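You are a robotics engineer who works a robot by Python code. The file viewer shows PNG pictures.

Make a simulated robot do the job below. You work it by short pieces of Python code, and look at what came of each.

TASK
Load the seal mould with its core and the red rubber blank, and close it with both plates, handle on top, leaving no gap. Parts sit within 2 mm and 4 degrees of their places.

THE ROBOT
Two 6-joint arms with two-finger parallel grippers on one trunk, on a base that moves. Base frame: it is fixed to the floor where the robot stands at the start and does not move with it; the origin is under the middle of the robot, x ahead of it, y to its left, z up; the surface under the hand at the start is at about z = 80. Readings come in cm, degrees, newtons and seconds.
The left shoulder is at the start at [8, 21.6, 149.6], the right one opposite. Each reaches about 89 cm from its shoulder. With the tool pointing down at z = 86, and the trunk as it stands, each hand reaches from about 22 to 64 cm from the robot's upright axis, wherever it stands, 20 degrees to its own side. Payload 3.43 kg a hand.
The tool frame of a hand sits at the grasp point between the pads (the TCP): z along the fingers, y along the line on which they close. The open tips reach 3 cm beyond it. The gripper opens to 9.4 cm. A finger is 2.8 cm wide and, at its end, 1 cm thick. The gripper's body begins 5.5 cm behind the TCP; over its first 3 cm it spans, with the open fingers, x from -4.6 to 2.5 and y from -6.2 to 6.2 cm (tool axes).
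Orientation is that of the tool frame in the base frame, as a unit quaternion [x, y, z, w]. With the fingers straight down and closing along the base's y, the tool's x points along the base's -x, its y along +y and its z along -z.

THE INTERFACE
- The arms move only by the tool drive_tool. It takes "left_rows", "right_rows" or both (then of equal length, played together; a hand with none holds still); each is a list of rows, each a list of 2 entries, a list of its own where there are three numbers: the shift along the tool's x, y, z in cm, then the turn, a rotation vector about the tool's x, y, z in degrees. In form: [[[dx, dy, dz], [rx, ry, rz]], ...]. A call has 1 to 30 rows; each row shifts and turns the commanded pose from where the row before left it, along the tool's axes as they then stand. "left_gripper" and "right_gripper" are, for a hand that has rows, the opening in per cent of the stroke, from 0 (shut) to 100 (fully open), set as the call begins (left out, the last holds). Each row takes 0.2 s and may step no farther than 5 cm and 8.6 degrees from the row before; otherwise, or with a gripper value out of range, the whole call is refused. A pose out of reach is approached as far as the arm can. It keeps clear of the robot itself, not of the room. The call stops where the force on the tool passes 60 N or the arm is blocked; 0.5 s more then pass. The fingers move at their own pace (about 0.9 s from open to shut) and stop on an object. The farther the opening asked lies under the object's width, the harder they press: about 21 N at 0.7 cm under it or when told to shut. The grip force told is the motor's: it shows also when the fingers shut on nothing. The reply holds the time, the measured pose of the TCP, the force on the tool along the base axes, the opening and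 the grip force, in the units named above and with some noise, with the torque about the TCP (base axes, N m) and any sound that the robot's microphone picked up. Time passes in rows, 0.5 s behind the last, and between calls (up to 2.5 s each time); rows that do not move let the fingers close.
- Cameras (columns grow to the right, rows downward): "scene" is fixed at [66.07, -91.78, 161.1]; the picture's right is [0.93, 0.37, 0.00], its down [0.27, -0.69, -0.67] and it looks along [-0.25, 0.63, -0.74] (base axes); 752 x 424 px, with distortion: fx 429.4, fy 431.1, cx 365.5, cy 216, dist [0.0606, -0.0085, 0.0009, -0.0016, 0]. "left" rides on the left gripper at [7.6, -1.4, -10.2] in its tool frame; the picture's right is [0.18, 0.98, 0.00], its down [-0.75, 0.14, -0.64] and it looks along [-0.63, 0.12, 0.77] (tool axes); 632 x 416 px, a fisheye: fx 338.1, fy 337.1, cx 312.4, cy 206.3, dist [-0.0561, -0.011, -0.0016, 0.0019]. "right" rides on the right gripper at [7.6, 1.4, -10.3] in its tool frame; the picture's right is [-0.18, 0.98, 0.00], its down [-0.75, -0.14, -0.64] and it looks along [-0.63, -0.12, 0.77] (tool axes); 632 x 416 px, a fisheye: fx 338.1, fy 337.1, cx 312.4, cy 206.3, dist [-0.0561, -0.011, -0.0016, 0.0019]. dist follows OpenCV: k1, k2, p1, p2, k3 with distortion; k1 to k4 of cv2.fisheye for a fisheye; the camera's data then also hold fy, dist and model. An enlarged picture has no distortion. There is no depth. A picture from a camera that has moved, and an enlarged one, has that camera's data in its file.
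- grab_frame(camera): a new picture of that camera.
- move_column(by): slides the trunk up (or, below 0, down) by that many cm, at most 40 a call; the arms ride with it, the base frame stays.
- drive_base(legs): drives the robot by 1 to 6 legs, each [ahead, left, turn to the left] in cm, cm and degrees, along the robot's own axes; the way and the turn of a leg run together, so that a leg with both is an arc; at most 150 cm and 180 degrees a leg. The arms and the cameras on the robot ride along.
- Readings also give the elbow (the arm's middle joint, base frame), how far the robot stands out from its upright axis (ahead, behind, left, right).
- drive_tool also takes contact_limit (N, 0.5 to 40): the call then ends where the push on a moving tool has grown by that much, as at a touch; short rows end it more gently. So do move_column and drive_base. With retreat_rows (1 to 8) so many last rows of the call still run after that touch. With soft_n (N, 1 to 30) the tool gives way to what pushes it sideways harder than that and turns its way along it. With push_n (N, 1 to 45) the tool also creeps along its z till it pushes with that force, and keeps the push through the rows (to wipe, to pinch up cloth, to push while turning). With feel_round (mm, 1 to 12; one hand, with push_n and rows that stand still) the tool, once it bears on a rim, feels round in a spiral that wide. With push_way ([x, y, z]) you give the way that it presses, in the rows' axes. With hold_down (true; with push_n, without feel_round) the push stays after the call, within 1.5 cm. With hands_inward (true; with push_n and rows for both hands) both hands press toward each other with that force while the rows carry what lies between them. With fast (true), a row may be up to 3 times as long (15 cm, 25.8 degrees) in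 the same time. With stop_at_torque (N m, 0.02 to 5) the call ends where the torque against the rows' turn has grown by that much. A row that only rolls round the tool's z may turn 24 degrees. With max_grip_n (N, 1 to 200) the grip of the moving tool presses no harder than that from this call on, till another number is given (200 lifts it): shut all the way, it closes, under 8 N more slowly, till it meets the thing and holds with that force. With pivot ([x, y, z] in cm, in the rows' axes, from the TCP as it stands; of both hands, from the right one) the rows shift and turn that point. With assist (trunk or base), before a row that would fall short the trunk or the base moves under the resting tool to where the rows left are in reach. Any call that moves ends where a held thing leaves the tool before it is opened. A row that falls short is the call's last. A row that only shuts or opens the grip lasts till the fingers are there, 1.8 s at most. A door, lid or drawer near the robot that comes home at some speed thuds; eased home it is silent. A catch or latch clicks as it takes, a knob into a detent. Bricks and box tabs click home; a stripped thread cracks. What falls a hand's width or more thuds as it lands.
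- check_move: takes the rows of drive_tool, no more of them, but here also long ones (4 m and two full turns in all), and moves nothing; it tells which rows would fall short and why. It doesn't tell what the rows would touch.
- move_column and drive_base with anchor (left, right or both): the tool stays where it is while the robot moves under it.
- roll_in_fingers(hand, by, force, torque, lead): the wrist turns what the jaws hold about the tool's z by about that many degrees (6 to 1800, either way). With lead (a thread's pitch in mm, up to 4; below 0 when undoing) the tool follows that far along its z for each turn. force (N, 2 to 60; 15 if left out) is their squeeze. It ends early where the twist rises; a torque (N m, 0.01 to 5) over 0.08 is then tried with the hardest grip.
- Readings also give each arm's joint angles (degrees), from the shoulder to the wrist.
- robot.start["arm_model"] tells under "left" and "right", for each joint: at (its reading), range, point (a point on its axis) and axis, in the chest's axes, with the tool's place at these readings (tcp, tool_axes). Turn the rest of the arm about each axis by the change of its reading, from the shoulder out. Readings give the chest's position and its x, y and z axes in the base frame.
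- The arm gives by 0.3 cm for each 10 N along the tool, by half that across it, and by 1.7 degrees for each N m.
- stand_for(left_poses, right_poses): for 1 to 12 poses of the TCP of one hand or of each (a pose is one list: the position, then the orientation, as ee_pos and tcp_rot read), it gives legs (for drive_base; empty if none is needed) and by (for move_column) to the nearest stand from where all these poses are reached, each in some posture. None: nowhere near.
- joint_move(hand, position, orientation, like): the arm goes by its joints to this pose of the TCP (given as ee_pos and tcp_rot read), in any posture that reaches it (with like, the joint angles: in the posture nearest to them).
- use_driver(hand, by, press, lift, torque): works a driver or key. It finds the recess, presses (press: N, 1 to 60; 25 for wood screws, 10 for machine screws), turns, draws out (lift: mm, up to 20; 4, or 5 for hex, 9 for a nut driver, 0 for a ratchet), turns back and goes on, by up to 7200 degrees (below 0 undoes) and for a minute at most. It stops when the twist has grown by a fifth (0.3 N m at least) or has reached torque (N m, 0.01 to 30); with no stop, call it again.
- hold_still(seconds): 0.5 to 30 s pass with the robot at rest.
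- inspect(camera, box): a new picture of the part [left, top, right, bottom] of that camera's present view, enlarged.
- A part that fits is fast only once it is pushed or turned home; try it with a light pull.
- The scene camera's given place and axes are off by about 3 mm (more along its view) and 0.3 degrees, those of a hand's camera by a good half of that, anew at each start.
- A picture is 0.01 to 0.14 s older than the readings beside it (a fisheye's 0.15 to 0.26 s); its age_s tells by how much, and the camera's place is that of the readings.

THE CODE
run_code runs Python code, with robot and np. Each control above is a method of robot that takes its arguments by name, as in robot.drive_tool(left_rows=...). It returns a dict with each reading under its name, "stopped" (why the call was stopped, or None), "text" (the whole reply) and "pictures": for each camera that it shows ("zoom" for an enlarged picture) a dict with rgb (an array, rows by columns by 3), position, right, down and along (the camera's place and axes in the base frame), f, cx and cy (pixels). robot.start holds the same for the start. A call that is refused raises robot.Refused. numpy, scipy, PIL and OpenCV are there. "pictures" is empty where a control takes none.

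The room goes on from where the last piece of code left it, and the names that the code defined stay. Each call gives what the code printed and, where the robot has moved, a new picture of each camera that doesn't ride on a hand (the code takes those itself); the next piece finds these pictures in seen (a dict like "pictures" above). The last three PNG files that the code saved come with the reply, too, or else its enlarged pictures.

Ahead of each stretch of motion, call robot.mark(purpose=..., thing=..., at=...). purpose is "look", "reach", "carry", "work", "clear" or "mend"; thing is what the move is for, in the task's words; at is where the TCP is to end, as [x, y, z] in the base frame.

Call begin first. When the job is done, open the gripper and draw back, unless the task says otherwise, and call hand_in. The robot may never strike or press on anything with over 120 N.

Request:
begin()

```text
The code runs in /workdir/runs/start0.
time_s: 0.0
left_ee_pos: [56.33, -9.56, 112.66]
left_tcp_rot: [0.0, 1.0, 0.0, 0.0]
left_force: [0.1, -0.3, 1.3]
left_ft_torque: [-0.03, 0.0, -0.03]
left_width: 9.4
left_grasp_force: 0.1
left_joint angles: [-32.8, 41.1, 0.0, 70.9, 0.0, -111.9, 32.7]
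left_elbow: [30.28, 7.22, 124.56]
right_ee_pos: [37.96, -40.87, 102.22]
right_tcp_rot: [0.0, 1.0, 0.001, 0.0]
right_force: [-0.5, 1.1, -0.4]
right_ft_torque: [0.01, 0.05, 0.0]
right_width: 9.4
right_grasp_force: 0.0
right_joint angles: [32.9, 2.2, 0.0, 111.5, 0.0, -113.7, -32.9]
right_elbow: [12.51, -24.43, 113.75]
trunk travel left (down, up): [-82.7, 1.3]
robot x, y, heading: [-0.13, 0.03, -0.2]
stands out: [61.6, 33.2, 31.2, 47.1]
chest position: [-0.07, -0.0, 149.56]
chest axes: [[1.0, 0.0, -0.0002], [0.0, 1.0, 0.0001], [0.0002, -0.0001, 1.0]]
at 0 s; pictures: scene
```

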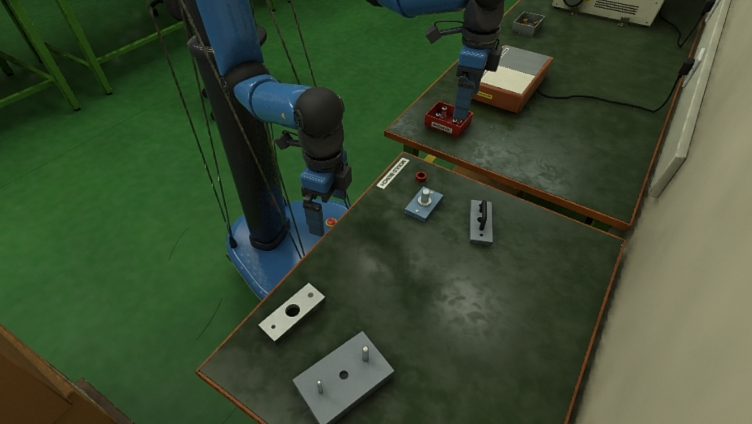

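```python
import numpy as np, cv2
from PIL import Image
print(robot.start.keys())
for k,v in robot.start['pictures']['scene'].items():
    if k!='rgb': print(k,v)
def save(p,name):
    Image.fromarray(np.asarray(p['rgb']).astype(np.uint8)).save(name)
Z={}
for n,b in dict(base=[280,320,410,424],mid=[245,270,345,350],core=[385,160,505,250]).items():
    r=robot.inspect(camera='scene',box=b)
    Z[n]=r['pictures']['zoom']
    save(Z[n],n+'.png')
    print({k:v for k,v in Z[n].items() if k!='rgb'},Z[n]['rgb'].shape)
print(robot.start['arm_model'])
```

```text
dict_keys(['stopped', 'text', 'time_s', 'left_ee_pos', 'left_tcp_rot', 'left_force', 'left_ft_torque', 'left_width', 'left_grasp_force', 'left_joint angles', 'left_elbow', 'right_ee_pos', 'right_tcp_rot', 'right_force', 'right_ft_torque', 'right_width', 'right_grasp_force', 'right_joint angles', 'right_elbow', 'trunk travel left (down, up)', 'robot x, y, heading', 'stands out', 'chest position', 'chest axes', 'pictures', 'arm_model'])
position [ 66.07 -91.78 161.1 ]
right [0.9296 0.3685 0.    ]
down [ 0.2723 -0.6869 -0.6738]
along [-0.2483  0.6264 -0.7389]
f 429.4
cx 365.5
cy 216.0
fy 431.1
dist [ 0.0606 -0.0085  0.0009 -0.0016  0.    ]
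model radial
age_s 0.084
{'position': array([ 66.07, -91.78, 161.1 ]), 'right': array([0.9296, 0.3685, 0.    ]), 'down': array([ 0.2723, -0.6869, -0.6738]), 'along': array([-0.2483,  0.6264, -0.7389]), 'f': 1781.7, 'cx': 459.8, 'cy': -426.8, 'age_s': 0.084} (421, 752, 3)
{'position': array([ 66.07, -91.78, 161.1 ]), 'right': array([0.9296, 0.3685, 0.    ]), 'down': array([ 0.2723, -0.6869, -0.6738]), 'along': array([-0.2483,  0.6264, -0.7389]), 'f': 2282.4, 'cx': 747.9, 'cy': -284.1, 'age_s': 0.084} (421, 752, 3)
{'position': array([ 66.07, -91.78, 161.1 ]), 'right': array([0.9296, 0.3685, 0.    ]), 'down': array([ 0.2723, -0.6869, -0.6738]), 'along': array([-0.2483,  0.6264, -0.7389]), 'f': 2015.7, 'cx': 4.3, 'cy': 261.7, 'age_s': 0.084} (421, 752, 3)
{'left': {'at': [-32.77, 41.05, 0.0, 70.87, -0.02, -111.93, 32.73], 'range': [[-107.0, 107.0], [-66.0, 124.0], [0.0, 0.0], [2.0, 147.0], [-164.0, 164.0], [-115.0, 115.0], [-172.0, 172.0]], 'point': [[7.96, 21.58, 10.21], [7.97, 21.58, 0.02], [13.97, 17.71, -8.18], [30.33, 7.18, -24.87], [39.42, 1.33, -24.51], [56.26, -9.51, -16.44], [56.27, -9.51, -23.44]], 'axis': [[-0.0002, 0.0001, 1.0], [-0.5413, -0.8408, 0.0], [0.0, 0.0, 0.0], [-0.5413, -0.8408, 0.0], [-0.78, 0.5021, -0.3736], [-0.5412, -0.8409, -0.0003], [-0.0003, -0.0002, 1.0]], 'slides': [False, False, False, False, False, False, False], 'tcp': [56.27, -9.51, -36.94], 'tool_axes': [[-1.0, 0.0006, -0.0003], [0.0006, 1.0, 0.0002], [0.0003, 0.0002, -1.0]]}, 'right': {'at': [32.89, 2.21, 0.0, 111.46, 0.0, -113.67, -32.89], 'range': [[-107.0, 107.0], [-66.0, 124.0], [0.0, 0.0], [2.0, 147.0], [-164.0, 164.0], [-115.0, 115.0], [-172.0, 172.0]], 'point': [[7.96, -21.55, 10.21], [7.97, -21.55, 0.03], [8.32, -21.78, -10.84], [12.25, -24.32, -36.05], [21.32, -30.18, -35.36], [37.92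, -40.92, -26.68], [37.92, -40.92, -33.68]], 'axis': [[0.0002, -0.0001, -1.0], [-0.543, -0.8398, 0.0], [0.0, 0.0, 0.0], [-0.543, -0.8398, 0.0], [0.769, -0.4972, 0.4017], [-0.543, -0.8397, 0.0], [0.0001, -0.0001, -1.0]], 'slides': [False, False, False, False, False, False, False], 'tcp': [37.93, -40.92, -47.18], 'tool_axes': [[-1.0, -0.0001, -0.0001], [-0.0001, 1.0, -0.0001], [0.0001, -0.0001, -1.0]]}}
at 0 s; pictures: base.png, mid.png, core.png
```

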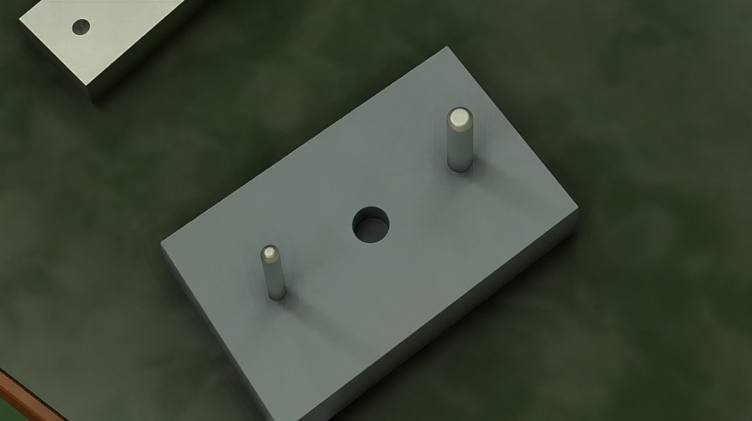

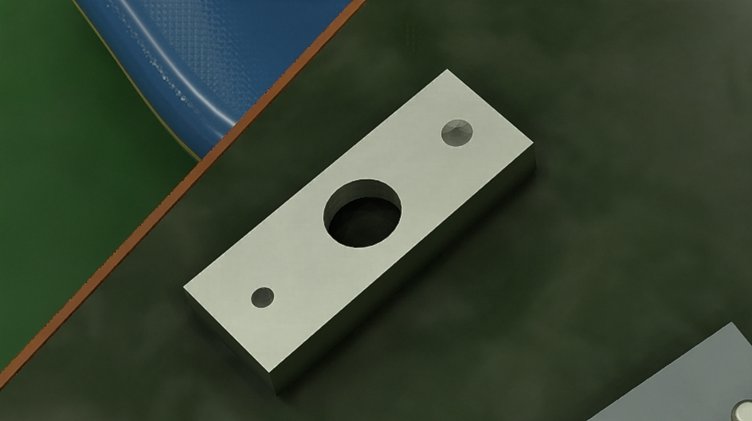

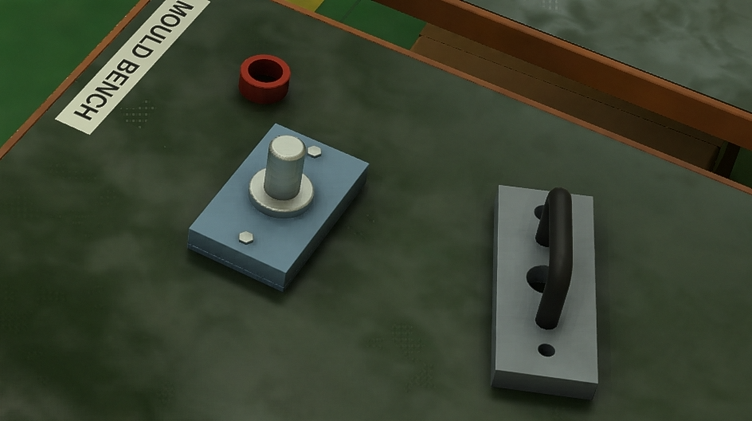

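```python
for n,b in dict(core2=[395,165,455,225],top2=[450,190,515,250]).items():
    r=robot.inspect(camera='scene',box=b)
    Z[n]=r['pictures']['zoom']
    save(Z[n],n+'.png')
    print({k:v for k,v in Z[n].items() if k!='rgb'},Z[n]['rgb'].shape)
L0=robot.grab_frame(camera='left')['pictures']['left']
R0=robot.grab_frame(camera='right')['pictures']['right']
print({k:v for k,v in L0.items() if k!='rgb'})
Image.fromarray(np.hstack([L0['rgb'],R0['rgb']]).astype(np.uint8)).save('hands.png')
```

```text
{'position': array([ 66.07, -91.78, 161.1 ]), 'right': array([0.9296, 0.3685, 0.    ]), 'down': array([ 0.2723, -0.6869, -0.6738]), 'along': array([-0.2483,  0.6264, -0.7389]), 'f': 3024.8, 'cx': -42.7, 'cy': 357.5, 'age_s': 0.084} (421, 752, 3)
{'position': array([ 66.07, -91.78, 161.1 ]), 'right': array([0.9296, 0.3685, 0.    ]), 'down': array([ 0.2723, -0.6869, -0.6738]), 'along': array([-0.2483,  0.6264, -0.7389]), 'f': 3028.9, 'cx': -446.0, 'cy': 182.3, 'age_s': 0.084} (421, 752, 3)
{'position': array([ 48.68, -11.05, 122.75]), 'right': array([-1.846e-01,  9.828e-01,  3.000e-04]), 'down': array([0.7533, 0.1413, 0.6424]), 'along': array([ 0.6313,  0.1188, -0.7664]), 'f': 338.1, 'cx': 312.4, 'cy': 206.3, 'fy': 337.1, 'dist': array([-0.0561, -0.011 , -0.0016,  0.0019]), 'model': 'fisheye', 'age_s': 0.2}
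at 0 s; pictures: core2.png, top2.png, hands.png
```

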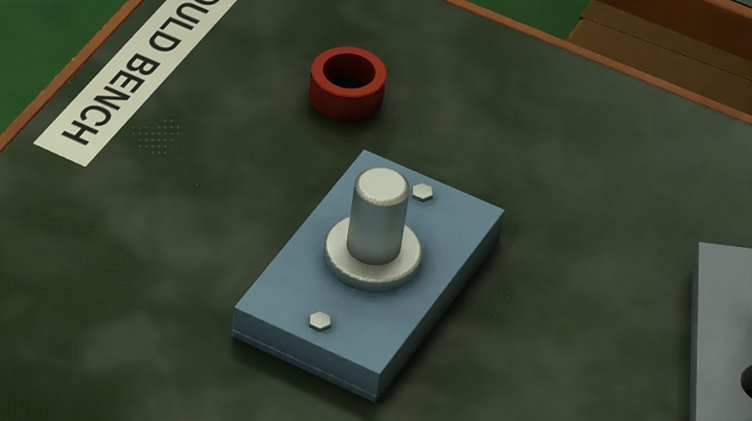

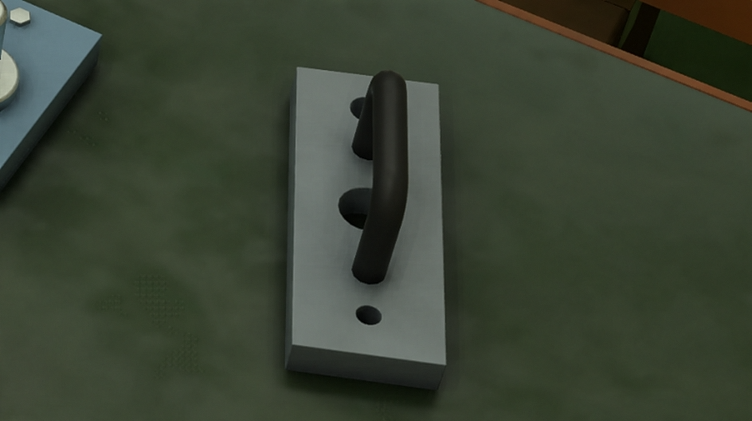

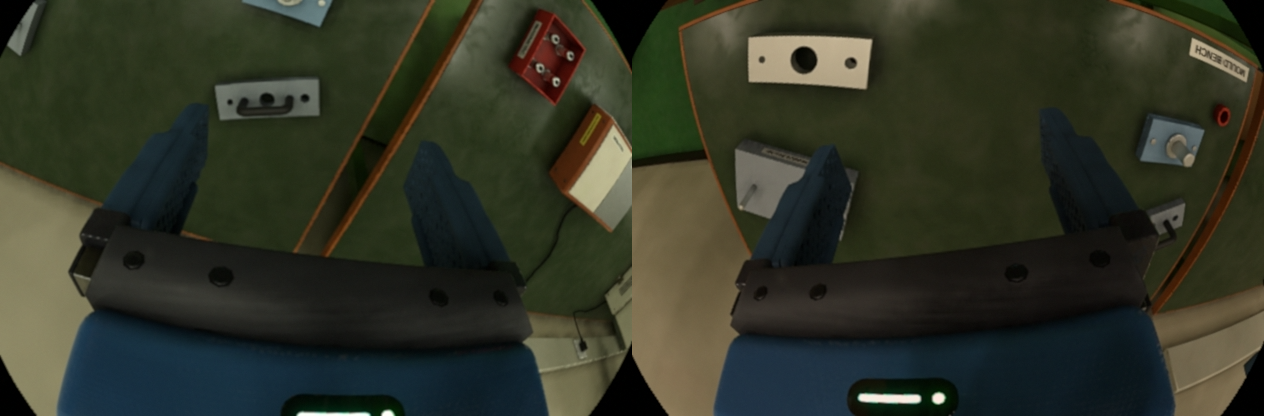

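```python
def zoom(cam,b,n):
    r=robot.inspect(camera=cam,box=b)
    Z[n]=r['pictures']['zoom']
    save(Z[n],n+'.png')
    print(n,{k:v for k,v in Z[n].items() if k!='rgb'},Z[n]['rgb'].shape)
    return Z[n]
zoom('left',[205,60,330,140],'Ltop')
zoom('right',[105,15,250,105],'Rmid')
zoom('right',[490,90,620,180],'Rcore')
```

```text
Ltop {'position': array([ 48.68, -11.05, 122.75]), 'right': array([-1.846e-01,  9.828e-01,  3.000e-04]), 'down': array([0.7533, 0.1413, 0.6424]), 'along': array([ 0.6313,  0.1188, -0.7664]), 'f': 1517.8, 'cx': 546.4, 'cy': 840.7, 'age_s': 0.2} (632, 632, 3)
Rmid {'position': array([ 30.46, -39.48, 112.48]), 'right': array([ 0.1843,  0.9828, -0.001 ]), 'down': array([ 0.7542, -0.1408,  0.6414]), 'along': array([ 0.6303, -0.119 , -0.7672]), 'f': 911.5, 'cx': 808.6, 'cy': 833.8, 'age_s': 0.203} (632, 632, 3)
Rcore {'position': array([ 30.46, -39.48, 112.48]), 'right': array([ 0.1843,  0.9828, -0.001 ]), 'down': array([ 0.7542, -0.1408,  0.6414]), 'along': array([ 0.6303, -0.119 , -0.7672]), 'f': 605.8, 'cx': -359.6, 'cy': 530.4, 'age_s': 0.203} (632, 632, 3)
at 0 s; pictures: Ltop.png, Rmid.png, Rcore.png
```

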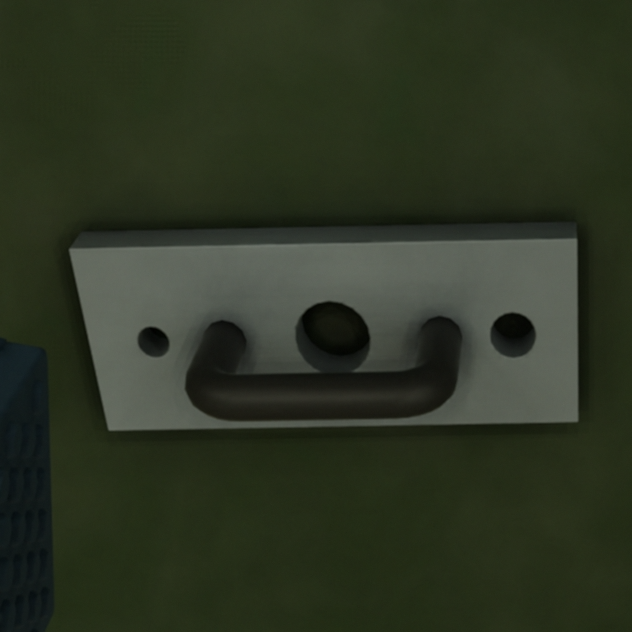

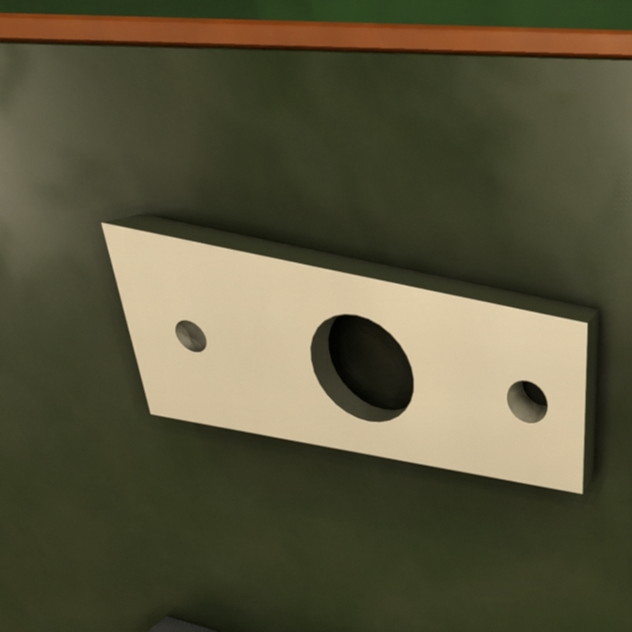

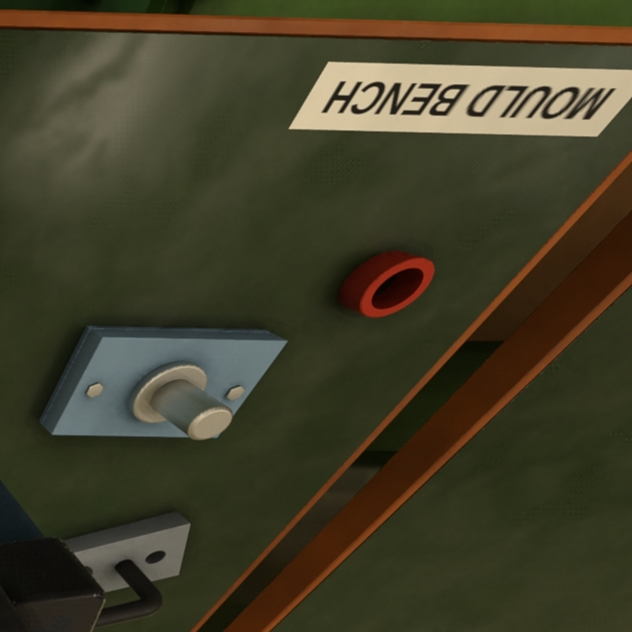

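```python
def ray(p,u,v):
    d=np.array(p['along'])+ (u-p['cx'])/p['f']*np.array(p['right'])+(v-p['cy'])/p.get('fy',p['f'])*np.array(p['down'])
    return np.array(p['position'],float),d/np.linalg.norm(d)
def onz(p,u,v,z):
    o,d=ray(p,u,v); return o+d*(z-o[2])/d[2]
def tri(*obs):
    A=np.zeros((3,3));b=np.zeros(3);rs=[]
    for p,u,v in obs:
        o,d=ray(p,u,v);M=np.eye(3)-np.outer(d,d);A+=M;b+=M@o;rs.append((o,M))
    x=np.linalg.solve(A,b)
    return x,[float(np.linalg.norm(M@(x-o))) for o,M in rs]
def proj(p,X):
    X=np.atleast_2d(X)-np.array(p['position']);z=X@np.array(p['along'])
    return np.stack([p['cx']+p['f']*(X@np.array(p['right']))/z,p['cy']+p.get('fy',p['f'])*(X@np.array(p['down']))/z],1)
np.set_printoptions(precision=2,suppress=True)
print('mid')
for a,b in [((184,287),(101,222)),((269,373),(150,414)),((533,143),(583,493)),((447,69),(588,323)),((262,297),(191,336)),((457,132),(527,401)),((362,213),(362,368))]:
    print(tri((Z['mid'],*a),(Z['Rmid'],*b)))
print('top')
for a,b in [((292,344),(70,249)),((446,364),(108,430)),((438,84),(578,421)),((297,67),(577,238)),((369,315),(153,341))]:
    print(tri((Z['top2'],*a),(Z['Ltop'],*b)))
print('core')
for a,b in [((381,185),(209,423)),((348,69),(398,287)),((320,320),(95,390)),((422,191),(236,393)),((234,307),(102,337)),((364,150),(287,341)),((380,374),(52,434))]:
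    print(tri((Z['core2'],*a),(Z['Rcore'],*b)))
zoom('right',[85,125,235,245],'Rbase')
zoom('scene',[305,335,385,400],'base2')
```

```text
mid
(array([ 30.02, -59.88,  81.42]), [0.06181427662358811, 0.061814276623591916])
(array([ 34.87, -61.8 ,  81.44]), [0.03859693700040242, 0.03859693700040321])
(array([ 39.81, -49.06,  81.34]), [0.012837323410626093, 0.01283732341061979])
(array([ 34.97, -47.17,  81.33]), [9.146974128025274e-05, 9.146974128740252e-05])
(array([ 33.08, -59.15,  81.44]), [0.019933146701787457, 0.019933146701786274])
(array([ 36.72, -49.79,  81.4 ]), [0.022342049752370967, 0.02234204975238475])
(array([ 34.88, -54.48,  81.38]), [0.03222464970863607, 0.03222464970862733])
top
(array([ 65.22, -21.18,  80.53]), [0.10984885529222614, 0.10984885529223232])
(array([ 70.32, -20.15,  80.57]), [0.07447974049312056, 0.07447974049309597])
(array([67.62, -6.51, 80.21]), [0.05467166385745134, 0.05467166385744805])
(array([62.49, -7.57, 80.18]), [0.12089389675682767, 0.12089389675683306])
(array([ 67.42, -18.9 ,  80.5 ]), [0.10847590171453703, 0.10847590171453851])
core
(array([ 51.5 , -13.49,  84.72]), [0.0627057259305004, 0.06270572593051693])
(array([47.68, -3.54, 80.73]), [0.09932782481887414, 0.09932782481887424])
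(array([ 50.72, -17.31,  81.11]), [0.0900335344744283, 0.0900335344744237])
(array([52.34, -9.52, 81.17]), [0.11838360310224678, 0.11838360310224665])
(array([ 47.59, -17.7 ,  80.95]), [0.07978165337957506, 0.07978165337957079])
(array([49.63, -7.97, 80.97]), [0.11675281458015556, 0.11675281458016781])
(array([ 53.46, -18.86,  80.92]), [0.09178205687985845, 0.09178205687986464])
Rbase {'position': array([ 30.46, -39.48, 112.48]), 'right': array([ 0.18,  0.98, -0.  ]), 'down': array([ 0.75, -0.14,  0.64]), 'along': array([ 0.63, -0.12, -0.77]), 'f': 1011.1, 'cx': 868.6, 'cy': 399.2, 'age_s': 0.203} (632, 632, 3)
base2 {'position': array([ 66.07, -91.78, 161.1 ]), 'right': array([0.93, 0.37, 0.  ]), 'down': array([ 0.27, -0.69, -0.67]), 'along': array([-0.25,  0.63, -0.74]), 'f': 2848.0, 'cx': 510.6, 'cy': -780.9, 'age_s': 0.084} (421, 752, 3)
at 0 s; pictures: Rbase.png, base2.png
```

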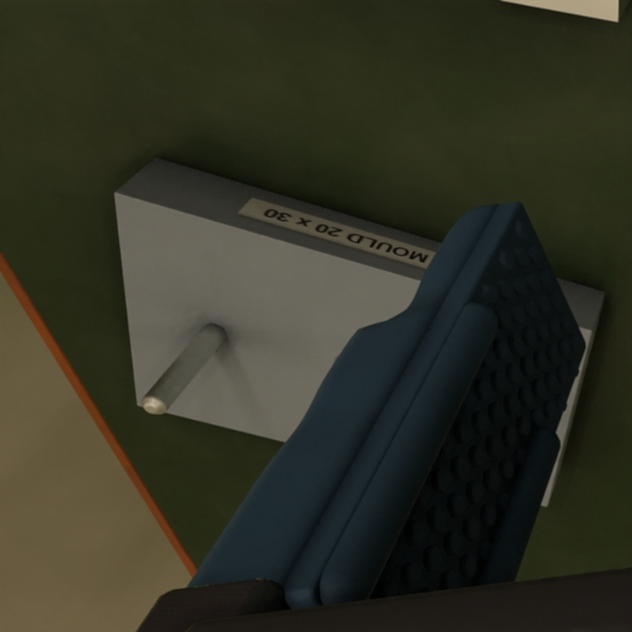

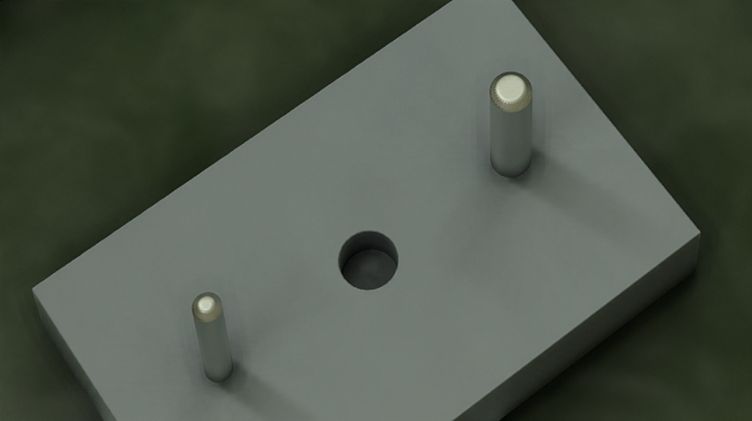

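```python
print('base')
for a,b in [((161,243),(115,193)),((447,46),(591,329)),((269,252),(153,406)),((276,293),(214,336))]:
    print(tri((Z['base'],*a),(Z['Rbase'],*b)))
for z in (82.2,):
    for n,uv in dict(c1=(161,243),c2=(447,46),c3=(578,208),hole=(370.5,224.5),pinb=(460,162),pins=(276,293),hl=(352,224),hr=(389.5,224)).items(): print(n,onz(Z['base'],*uv,z))
def height(p,uvtop,uvbot,ztop):
    T=onz(p,*uvtop,ztop)
    zs=np.linspace(ztop-8,ztop+8,1601)
    P=np.tile(T,(len(zs),1));P[:,2]=zs
    e=np.linalg.norm(proj(p,P)-np.array(uvbot),axis=1);i=e.argmin()
    return ztop-zs[i],e[i]
print('base thick',height(Z['Rbase'],(115,193),(157,158),82.2),height(Z['base'],(578,208),(575,232),82.2))
print('mid thick',height(Z['mid'],(269,373),(277,396),81.4),height(Z['Rmid'],(588,323),(599,309),81.4),height(Z['Rmid'],(101,222),(146,214),81.4))
print('top thick',height(Z['top2'],(446,364),(439,390),80.5),height(Z['top2'],(292,344),(286,369),80.5),height(Z['Ltop'],(70,249),(82,232),80.5))
print('holder thick',height(Z['core2'],(380,374),(377,402),81.0))
print('pin h',height(Z['base2'],(511,162),(510,87),82.2),height(Z['base2'],(219,370),(206,303),82.2))
def dia(p,w,X): return w/p['f']*((np.array(X)-p['position'])@p['along'])
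print('pins',dia(Z['base2'],42,[50,-57,85]),dia(Z['base2'],29,[47,-66,85]),'hole',dia(Z['base2'],60,[48,-62,82.2]))
print('mid holes',dia(Z['mid'],78,[34.9,-54.5,81.4]),dia(Z['mid'],31.5,[36.7,-49.8,81.4]),dia(Z['mid'],23,[33,-59,81.4]))
print('core',dia(Z['core2'],56,[51.5,-13.5,84.7]),dia(Z['core2'],98,[51.5,-13.5,81.7]),'blank',dia(Z['core2'],75,[47.7,-3.5,80.7]),dia(Z['core2'],52,[47.7,-3.5,80.7]))
print('core h',height(Z['core2'],(381,185),(374,245),84.72),height(Z['core2'],(381,185),(372,259),84.72))
print('blank h',height(Z['core2'],(348,69),(346,97),80.73))
print('top holes',dia(Z['Ltop'],74,[66.5,-14,80.4]),dia(Z['Ltop'],45,[65.5,-9,80.4]),dia(Z['Ltop'],31,[67.4,-19,80.4]))
```

```text
base
(array([ 41.99, -67.38,  82.04]), [0.029920508807218298, 0.02992050880721245])
(array([ 50.3 , -53.72,  81.97]), [0.016215880778801074, 0.016215880778788105])
(array([ 47.75, -67.38,  86.4 ]), [0.009226932149977277, 0.009226932149953787])
(array([ 47.83, -67.51,  82.22]), [0.03724080768621089, 0.03724080768622715])
c1 [ 42.07 -67.42  82.2 ]
c2 [ 50.36 -53.82  82.2 ]
c3 [ 58.85 -59.05  82.2 ]
hole [ 50.43 -63.2   82.2 ]
pinb [ 53.09 -59.    82.2 ]
pins [ 47.8  -67.52  82.2 ]
hl [ 49.64 -63.49  82.2 ]
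hr [ 51.21 -62.87  82.2 ]
base thick (np.float64(2.5700000000000074), np.float64(0.30968062930874507)) (np.float64(2.719999999999999), np.float64(0.14741844256772435))
mid thick (np.float64(1.9099999999999966), np.float64(0.19702076331953136)) (np.float64(2.019999999999996), np.float64(1.0583761837406434)) (np.float64(2.269999999999996), np.float64(1.4428399547707533))
top thick (np.float64(1.3900000000000006), np.float64(1.9145816714016395)) (np.float64(1.3499999999999943), np.float64(1.0798514447126704)) (np.float64(1.3900000000000006), np.float64(0.1117229304615869))
holder thick (np.float64(1.5), np.float64(1.3057646345094702))
pin h (np.float64(-4.810000000000002), np.float64(1.0514740927740627)) (np.float64(-4.670000000000002), np.float64(0.44364988547717743))
pins 1.209367923455056 0.7852194266151685 hole 1.71573419241573
mid holes 3.0750957649842263 1.2763292803627757 0.8831077238871363
core 2.019915316053954 3.606670303491139 blank 2.957239065392753 2.0503524186723086
core h (np.float64(3.069999999999993), np.float64(1.663109210943879)) (np.float64(3.8100000000000023), np.float64(1.685509384625239))
blank h (np.float64(1.4899999999999949), np.float64(1.5818091577874593))
top holes 2.113828965608117 1.2843306562129395 0.8849953854262748
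at 0 s; pictures: none, as the robot has not moved
```

```python
S0=robot.start['pictures']['scene']
def sray(u,v):
    K=np.array([[S0['f'],0,S0['cx']],[0,S0['fy'],S0['cy']],[0,0,1]])
    x,y=cv2.undistortPoints(np.array([[[u,v]]],float),K,np.array(S0['dist']))[0,0]
    return S0['position'],S0['along']+x*S0['right']+y*S0['down']
def sz(u,v,z=79.7):
    o,d=sray(u,v);return o+d*(z-o[2])/d[2]
for n,uv in dict(t1a=(197,372),t1b=(404,153),t1c=(625,240),t2a=(385,133),t2b=(635,226),t2c=(470,42),bin=(449,126),box1=(517,112),box2=(552,68),box3=(470,98)).items(): print(n,sz(*uv))
zoom('right',[110,130,240,280],'Rf1')
zoom('right',[390,95,520,245],'Rf2')
zoom('scene',[285,175,355,245],'Sf')
```

```text
t1a [ 23.67 -71.77  79.7 ]
t1b [40.05  4.76 79.7 ]
t1c [99.5  -6.98 79.7 ]
t2a [31.55 11.76 79.7 ]
t2b [101.74  -1.31  79.7 ]
t2c [43.03 79.65 79.7 ]
bin [49.11 22.52 79.7 ]
box1 [67.74 37.81 79.7 ]
box2 [75.26 70.2  79.7 ]
box3 [51.79 40.43 79.7 ]
Rf1 {'position': array([ 30.46, -39.48, 112.48]), 'right': array([ 0.18,  0.98, -0.  ]), 'down': array([ 0.75, -0.14,  0.64]), 'along': array([ 0.63, -0.12, -0.77]), 'f': 1178.8, 'cx': 869.9, 'cy': 321.6, 'age_s': 0.203} (632, 632, 3)
Rf2 {'position': array([ 30.46, -39.48, 112.48]), 'right': array([ 0.18,  0.98, -0.  ]), 'down': array([ 0.75, -0.14,  0.64]), 'along': array([ 0.63, -0.12, -0.77]), 'f': 1143.6, 'cx': -260.7, 'cy': 474.9, 'age_s': 0.203} (632, 632, 3)
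Sf {'position': array([ 66.07, -91.78, 161.1 ]), 'right': array([0.93, 0.37, 0.  ]), 'down': array([ 0.27, -0.69, -0.67]), 'along': array([-0.25,  0.63, -0.74]), 'f': 2591.2, 'cx': 649.7, 'cy': 246.4, 'age_s': 0.084} (421, 752, 3)
at 0 s; pictures: Rf1.png, Rf2.png, Sf.png
```

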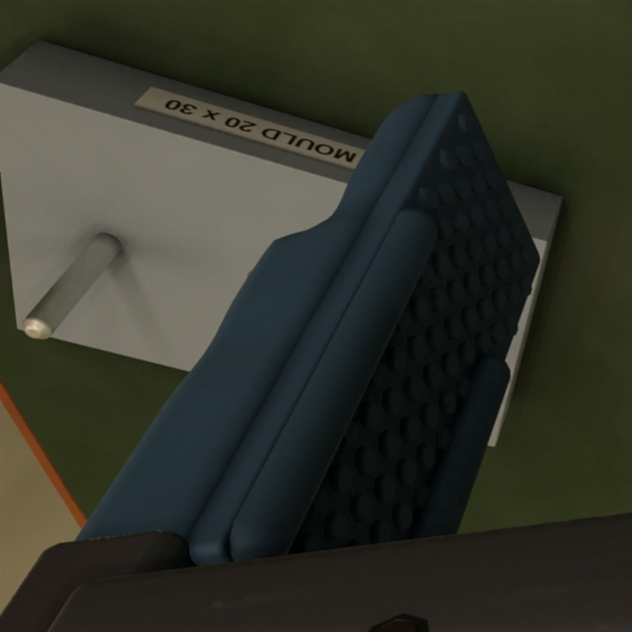

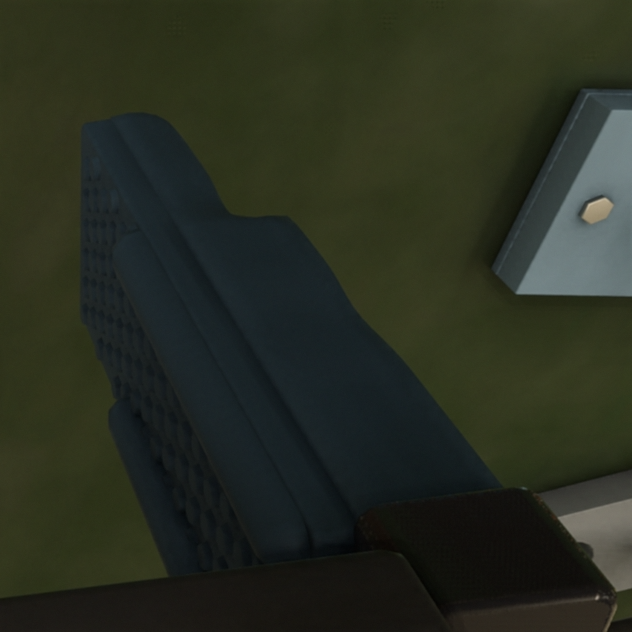

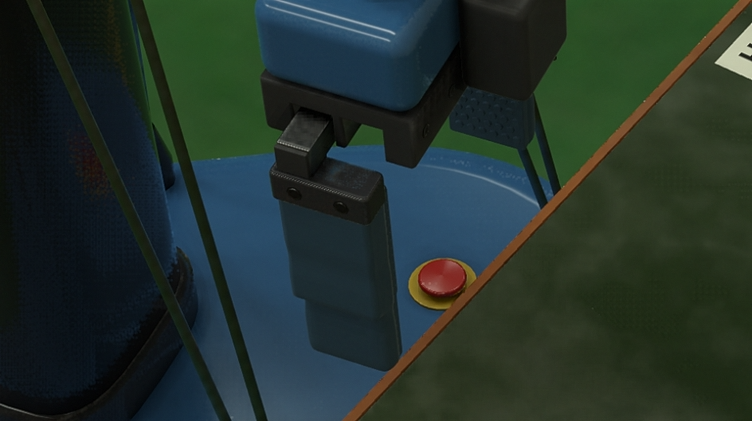

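```python
from scipy.spatial.transform import Rotation as Rot, Slerp
from scipy.optimize import least_squares
st=dict(robot.start)
def pose(r,h='right'): return np.array(r[h+'_ee_pos'],float),Rot.from_quat(r[h+'_tcp_rot'])
def Ryaw(a): return Rot.from_euler('z',a,degrees=True)*Rot.from_quat([0,1,0,0])
def yaw_of(R):
    x=-R.as_matrix()[:,0];return np.degrees(np.arctan2(x[1],x[0]))
P0,Q0=pose(st)
for n,uv in [('Rf1',(463,92)),('Rf1',(540,255)),('Rf2',(83,125)),('Rf2',(81,320))]:
    print(n,Q0.inv().apply(onz(Z[n],*uv,P0[2]-3)-P0))
def rows_from(p0,R0,poses):
    rows=[]
    for p,R in poses:
        rows.append([[float(x) for x in R0.inv().apply(p-p0)],[float(x) for x in (R0.inv()*R).as_rotvec(degrees=True)]])
        p0,R0=p,R
    return rows
def plan(p0,R0,wps,n=None,v=3.5,w=7.0,blend=2.0):
    # wps: list of (pos,yaw or Rot); rounded corners, eased speed
    Ps=[np.array(p0,float)]+[np.array(a,float) for a,_ in wps]
    Rs=[R0]+[b if isinstance(b,Rot) else Ryaw(b) for _,b in wps]
    L=[max(np.linalg.norm(Ps[i+1]-Ps[i]),np.degrees((Rs[i].inv()*Rs[i+1]).magnitude())*v/w,1e-4) for i in range(len(wps))]
    s=np.r_[0,np.cumsum(L)];T=s[-1]
    if n is None: n=int(max(2,np.ceil(T/v*1.33)))
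    t=np.arange(1,n+1)/n;a=0.25
    e=np.where(t<a,t*t/(2*a),np.where(t>1-a,(1-a)-(1-t)**2/(2*a),t-a/2))/(1-a)
    sl=Slerp(s,Rot.concatenate(Rs));Ps=np.array(Ps)
    out=[]
    for x in np.clip(e*T,0,T):
        b=min(blend,x,T-x);xs=np.linspace(x-b,x+b,9)
        out.append((np.array([np.interp(xs,s,Ps[:,k]).mean() for k in range(3)]),sl(x)))
    return rows_from(np.array(p0,float),R0,out)
def show(r):
    global st
    st={**st,**r}
    p,R=pose(r)
    print('t',r['time_s'],'stop',r['stopped'],'pos',p,'yaw %.2f'%yaw_of(R),'z-axis',np.round(np.degrees(R.as_matrix()[:2,2]),2),'F',r['right_force'],'T',r['right_ft_torque'],'w',r['right_width'],'g',r['right_grasp_force'],'chest',r['chest position'],'j',r['right_joint angles'])
    return r
rr=plan(P0,Q0,[([51.3,-13.5,101.5],0)],n=11)
lr=plan(*pose(st,'left'),[([58,20,109],0)],n=11)
print(robot.check_move(left_rows=lr,right_rows=rr)['text'])
```

```text
Rf1 [ 1.26 -5.02  2.99]
Rf1 [-1.35 -4.99  2.99]
Rf2 [1.24 4.4  3.01]
Rf2 [-1.55  4.39  3.01]
left hand would fall short: row 5, 6, 8 (row 5: joint 5 at its end (1 is at the shoulder); short by 3.6 cm and 0.0 degrees; no clear posture reaches the last pose from here; it does with the base 0.0 cm ahead and 10.0 to the left; it does with the tool turned by [-15.0, 0.0, 0.0] degrees about the base axes; with assist the robot looks for a place from which the rows are in reach)
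at 0 s; pictures: scene
```

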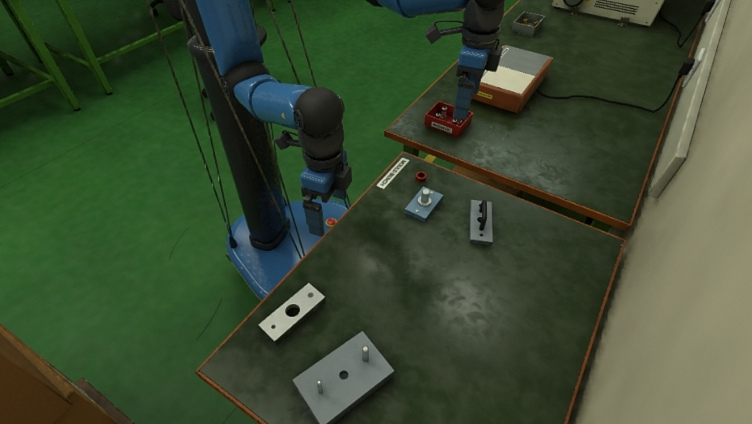

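```python
lr=plan(*pose(st,'left'),[([60.5,-1,109],0),([63,10,108],0),([63,20,108],0)],n=12,blend=5)
rr=plan(P0,Q0,[([51.3,-13.5,101.5],0)],n=12)
print(robot.check_move(left_rows=lr,right_rows=rr)['text'])
print(np.round([np.linalg.norm(r[0]) for r in lr],2))
```

```text
every row is in reach
[0.58 1.75 2.92 3.47 3.45 3.47 3.49 3.48 3.48 2.92 1.75 0.58]
at 0 s; pictures: scene
```

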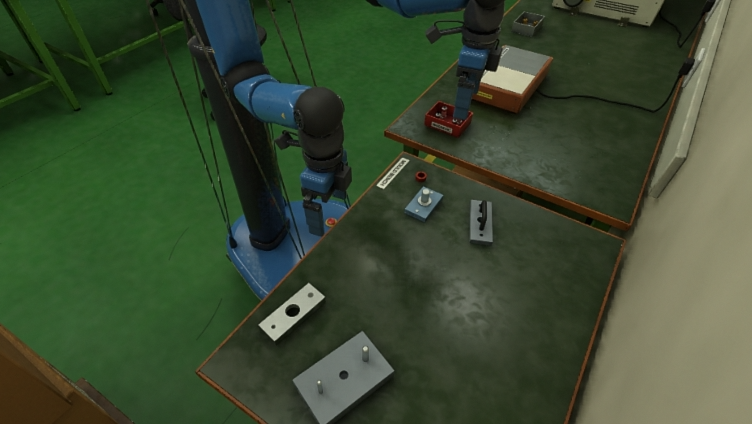

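```python
robot.mark(purpose='reach',thing='core',at=[51.3,-13.5,85.2])
r=show(robot.drive_tool(left_rows=lr,right_rows=rr,right_gripper=55))
print(r['left_ee_pos'])
F=robot.grab_frame(camera='right')['pictures']['right'];save(F,'F.png')
def fproj(F,X):
    X=np.atleast_2d(X)-F['position'];c=np.stack([X@F['right'],X@F['down'],X@F['along']],1)
    rr_=np.hypot(c[:,0],c[:,1]);th=np.arctan2(rr_,c[:,2]);k=F['dist']
    td=th*(1+k[0]*th**2+k[1]*th**4+k[2]*th**6+k[3]*th**8)
    return np.stack([F['cx']+F['f']*td*c[:,0]/rr_,F['cy']+F['fy']*td*c[:,1]/rr_],1)
print(fproj(F,[[51.5,-13.5,82],[47.7,-3.5,80.5],[66.4,-13.9,81]]))
```

```text
t 2.8 stop None pos [ 51.26 -13.49 101.63] yaw -0.00 z-axis [-0.11  0.  ] F [0.0, 0.8, 0.5] T [-0.03, -0.04, 0.01] w 5.2 g 0.1 chest [-0.06, 0.02, 149.56] j [-10.5, 14.8, 0.0, 93.7, 0.0, -108.7, 10.5]
[62.91, 20.14, 108.03]
[[313.15  60.86]
 [412.55   8.47]
 [333.84 185.75]]
at 3 s; pictures: scene, F.png
```

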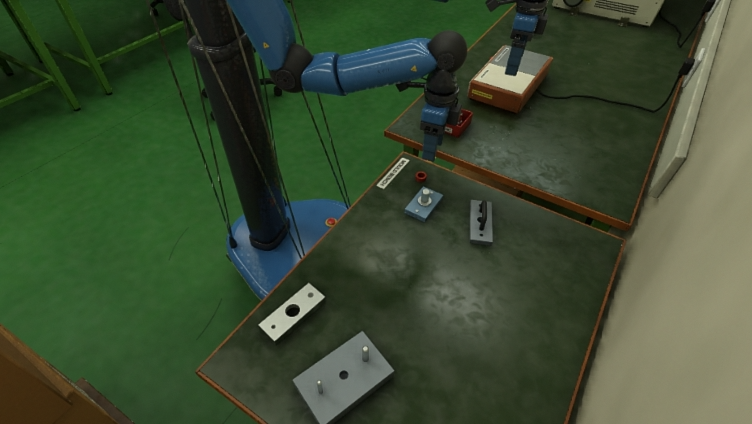

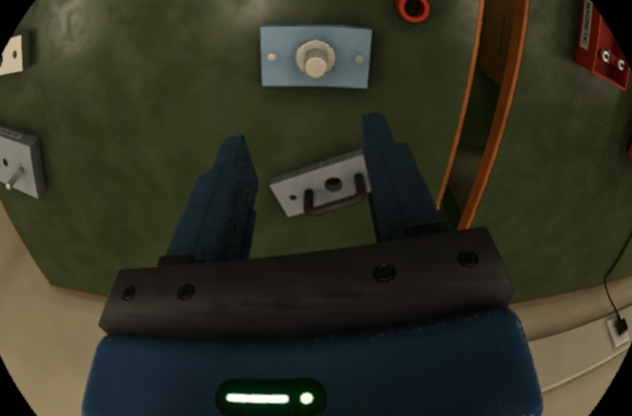

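```python
zoom('right',[255,5,380,110],'A_core')
zoom('right',[380,0,450,50],'A_blank')
zoom('right',[220,100,400,240],'A_top')
stA=dict(st)
```

```text
A_core {'position': array([ 43.77, -12.05, 111.73]), 'right': array([ 0.18,  0.98, -0.  ]), 'down': array([ 0.76, -0.14,  0.64]), 'along': array([ 0.63, -0.12, -0.77]), 'f': 1431.7, 'cx': 289.0, 'cy': 1039.0, 'age_s': 0.198} (632, 632, 3)
A_blank {'position': array([ 43.77, -12.05, 111.73]), 'right': array([ 0.18,  0.98, -0.  ]), 'down': array([ 0.76, -0.14,  0.64]), 'along': array([ 0.63, -0.12, -0.77]), 'f': 2065.1, 'cx': -460.5, 'cy': 1671.1, 'age_s': 0.198} (632, 632, 3)
A_top {'position': array([ 43.77, -12.05, 111.73]), 'right': array([ 0.18,  0.98, -0.  ]), 'down': array([ 0.76, -0.14,  0.64]), 'along': array([ 0.63, -0.12, -0.77]), 'f': 1106.9, 'cx': 324.7, 'cy': 446.4, 'age_s': 0.198} (632, 632, 3)
at 3 s; pictures: A_core.png, A_blank.png, A_top.png
```

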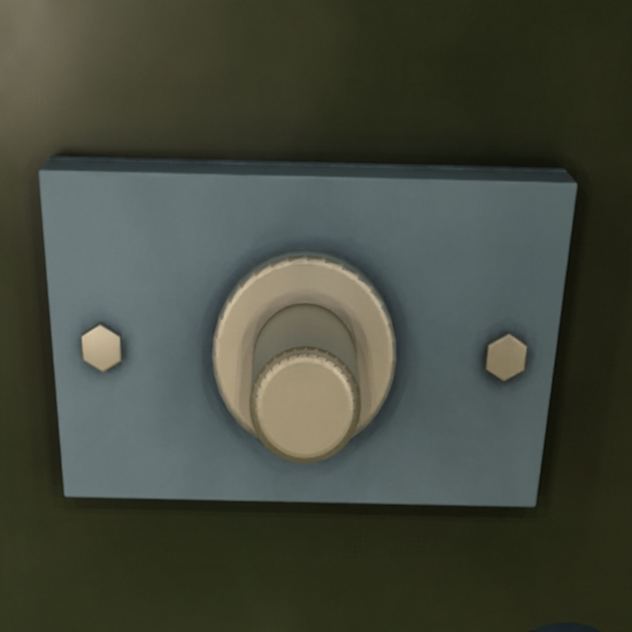

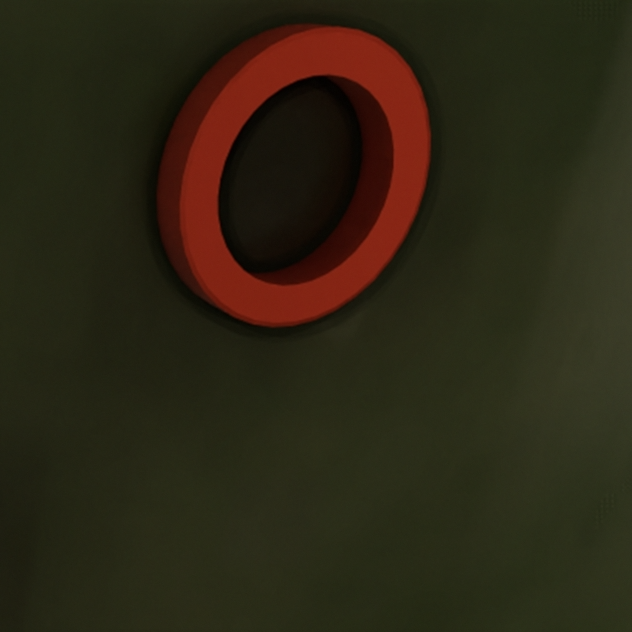

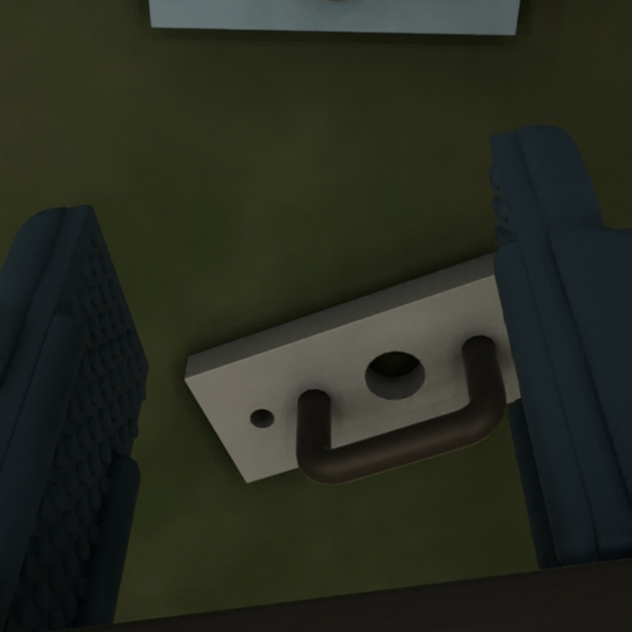

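```python
CAM={n:('scene' if Z[n]['position'][2]>150 else ('left' if n.startswith('L') else 'right')) for n in Z}
OBS=[]
def add(img,**k):
    for n,uv in k.items(): OBS.append((img,n,np.array(uv,float)))
add('mid',m1=(184,287),m2=(269,373),m3=(533,143),m4=(447,69),ms=(262,297),mb=(457,132),mc=(362,213))
add('Rmid',m1=(101,222),m2=(150,414),m3=(583,493),m4=(588,323),ms=(191,336),mb=(527,401),mc=(362,368))
add('top2',t1=(292,344),t2=(446,364),t3=(438,84),t4=(297,67),ts=(369,315))
add('Ltop',t1=(70,249),t2=(108,430),t3=(578,421),t4=(577,238),ts=(153,341))
add('A_top',t1=(185,378),t2=(246,483),ts=(262,418),h4=(150,26),h3=(516,35))
add('core2',ct=(381,185),bl=(348,69),b1=(320,320),b2=(422,191),h1=(234,307),h2=(364,150),h4=(380,374),h3=(504,210))
add('Rcore',ct=(209,423),bl=(398,287),b1=(95,390),b2=(236,393),h1=(102,337),h2=(287,341),h4=(52,434))
add('A_core',ct=(305,407),b1=(101,348),b2=(507,358),h1=(39,170),h2=(577,183),h3=(536,506),h4=(64,496))
add('A_blank',bl=(305.5,179))
add('base',B1=(161,243),B2=(447,46),Ps=(269,252))
add('Rbase',B1=(115,193),B2=(591,329),Ps=(153,406))
# finger corners: (img, uv, side, xsign, width, tool pose)
FING=[('Rf1',(463,92),-1,1,9.4),('Rf2',(83,125),1,1,9.4),('Rf1',(540,255),-1,-1,9.4),('Rf2',(81,320),1,-1,9.4),('A_top',(92,205),-1,1,5.2),('A_top',(491,136),1,1,5.2)]
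TP={'Rf1':(P0,Q0),'Rf2':(P0,Q0),'A_top':pose(stA)}
def corr(p,e):
    M=np.stack([p['right'],p['down'],p['along']],1)
    U,_,Vt=np.linalg.svd(M);M=U@Vt
    M2=M@Rot.from_rotvec(e[3:],degrees=True).as_matrix()
    return {**p,'position':p['position']+M@e[:3],'right':M2[:,0],'down':M2[:,1],'along':M2[:,2]}
GROUPS=[['m1','m2','m3','m4','ms','mb','mc'],['t1','t2','t3','t4','ts'],['h1','h2','h3','h4'],['B1','B2']]
def BA():
    names=sorted({n for _,n,_ in OBS});idx={n:i for i,n in enumerate(names)}
    X0=np.array([tri(*[(Z[i],*uv) for i,m,uv in OBS if m==n])[0] for n in names])
    cams=['scene','left','right']
    def res(x):
        E={c:x[6*i:6*i+6] for i,c in enumerate(cams)};fx,fz,fw=x[18:21];X=x[21:].reshape(-1,3)
        C={i:corr(Z[i],E[CAM[i]]) for i in {o[0] for o in OBS}|{f[0] for f in FING}}
        r=[]
        for i,n,uv in OBS: r+=list((proj(C[i],X[idx[n]])[0]-uv)/1.2)
        for i,uv,s,sx,w in FING:
            p,R=TP[i];r+=list((proj(C[i],p+R.apply([sx*fx,s*(w/2+fw),fz]))[0]-uv)/(2.5 if sx>0 else 6))
        r+=list(E['scene']/[.25,.25,.4,.25,.25,.25])+list(E['left']/[.15,.15,.2,.15,.15,.15])+list(E['right']/[.15,.15,.2,.15,.15,.15])
        r+=[(fx-1.35)/.08,(fz-3)/.05,fw/.05]
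        for g in GROUPS:
            z=X[[idx[n] for n in g if n in idx],2];r+=list((z-z.mean())/.02)
        return np.array(r)
    s=least_squares(res,np.r_[np.zeros(18),1.35,3,0,X0.ravel()])
    cov=np.linalg.inv(s.jac.T@s.jac);sd=np.sqrt(np.diag(cov))
    E={c:s.x[6*i:6*i+6] for i,c in enumerate(cams)}
    print('rms',np.sqrt(np.mean(s.fun**2)),'max',np.abs(s.fun).max(),E,s.x[18:21],'sd right',sd[12:18])
    X={n:s.x[21+3*i:24+3*i] for n,i in idx.items()}
    for n,i in idx.items(): print(n,X[n],sd[21+3*i:24+3*i])
    return E,X
E,X=BA()
```

```text
rms 0.5107328489640954 max 1.9697393878998923 {'scene': array([ 0.13, -0.02, -0.07,  0.27, -0.09, -0.15]), 'left': array([ 0.18,  0.06,  0.35, -0.08,  0.15,  0.08]), 'right': array([ 0.19, -0.08, -0.19,  0.  ,  0.26, -0.17])} [1.38 2.99 0.02] sd right [0.03 0.05 0.11 0.12 0.08 0.06]
B1 [ 41.96 -67.03  82.13] [0.09 0.1  0.12]
B2 [ 50.19 -53.33  82.12] [0.09 0.07 0.12]
Ps [ 47.72 -67.01  86.48] [0.09 0.09 0.12]
b1 [ 50.48 -16.87  81.31] [0.07 0.04 0.12]
b2 [52.09 -8.99 81.32] [0.07 0.04 0.13]
bl [47.4  -3.08 80.96] [0.07 0.04 0.14]
ct [ 51.28 -12.95  84.85] [0.07 0.04 0.12]
h1 [ 47.35 -17.24  81.11] [0.07 0.04 0.11]
h2 [49.35 -7.43 81.11] [0.07 0.04 0.11]
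h3 [55.21 -8.6  81.11] [0.07 0.04 0.11]
h4 [ 53.2  -18.44  81.11] [0.07 0.04 0.11]
m1 [ 29.95 -59.57  81.59] [0.08 0.09 0.13]
m2 [ 34.81 -61.46  81.59] [0.08 0.09 0.13]
m3 [ 39.69 -48.71  81.59] [0.08 0.06 0.13]
m4 [ 34.85 -46.83  81.59] [0.08 0.06 0.13]
mb [ 36.6  -49.45  81.59] [0.08 0.06 0.13]
mc [ 34.79 -54.14  81.59] [0.08 0.07 0.13]
ms [ 33.01 -58.81  81.59] [0.08 0.08 0.13]
t1 [ 65.14 -20.69  80.87] [0.08 0.05 0.11]
t2 [ 70.22 -19.67  80.88] [0.08 0.05 0.11]
t3 [67.45 -6.26 80.87] [0.08 0.07 0.12]
t4 [62.36 -7.32 80.87] [0.08 0.07 0.12]
ts [ 67.31 -18.44  80.88] [0.08 0.05 0.11]
at 3 s; pictures: none, as the robot has not moved
```

```python
robot.mark(purpose='reach',thing='core',at=[51.3,-12.95,85.2])
r=show(robot.move_column(by=-15))
print(r['left_ee_pos'],r['left_force'])
F=robot.grab_frame(camera='right')['pictures']['right'];save(F,'F.png')
stB=dict(st)
zoom('right',[220,70,420,260],'B_core')
zoom('right',[380,10,580,160],'B_blank')
```

```text
t 5.2 stop None pos [ 51.42 -13.55  86.54] yaw 0.00 z-axis [-0.11  0.11] F [-0.3, 0.9, 0.2] T [0.02, 0.01, -0.01] w 5.2 g 0.0 chest [-0.03, 0.01, 134.53] j [-10.5, 14.8, 0.0, 93.7, 0.0, -108.6, 10.5]
[62.89, 20.16, 93.07] [0.0, -0.1, -0.6]
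B_core {'position': array([ 43.77, -12.  ,  96.85]), 'right': array([ 0.19,  0.98, -0.  ]), 'down': array([ 0.75, -0.14,  0.64]), 'along': array([ 0.63, -0.12, -0.77]), 'f': 959.1, 'cx': 289.9, 'cy': 452.7, 'age_s': 0.217} (632, 632, 3)
B_blank {'position': array([ 43.77, -12.  ,  96.85]), 'right': array([ 0.19,  0.98, -0.  ]), 'down': array([ 0.75, -0.14,  0.64]), 'along': array([ 0.63, -0.12, -0.77]), 'f': 506.5, 'cx': -103.8, 'cy': 622.1, 'age_s': 0.217} (632, 632, 3)
at 5 s; pictures: scene, F.png, B_core.png, B_blank.png
```

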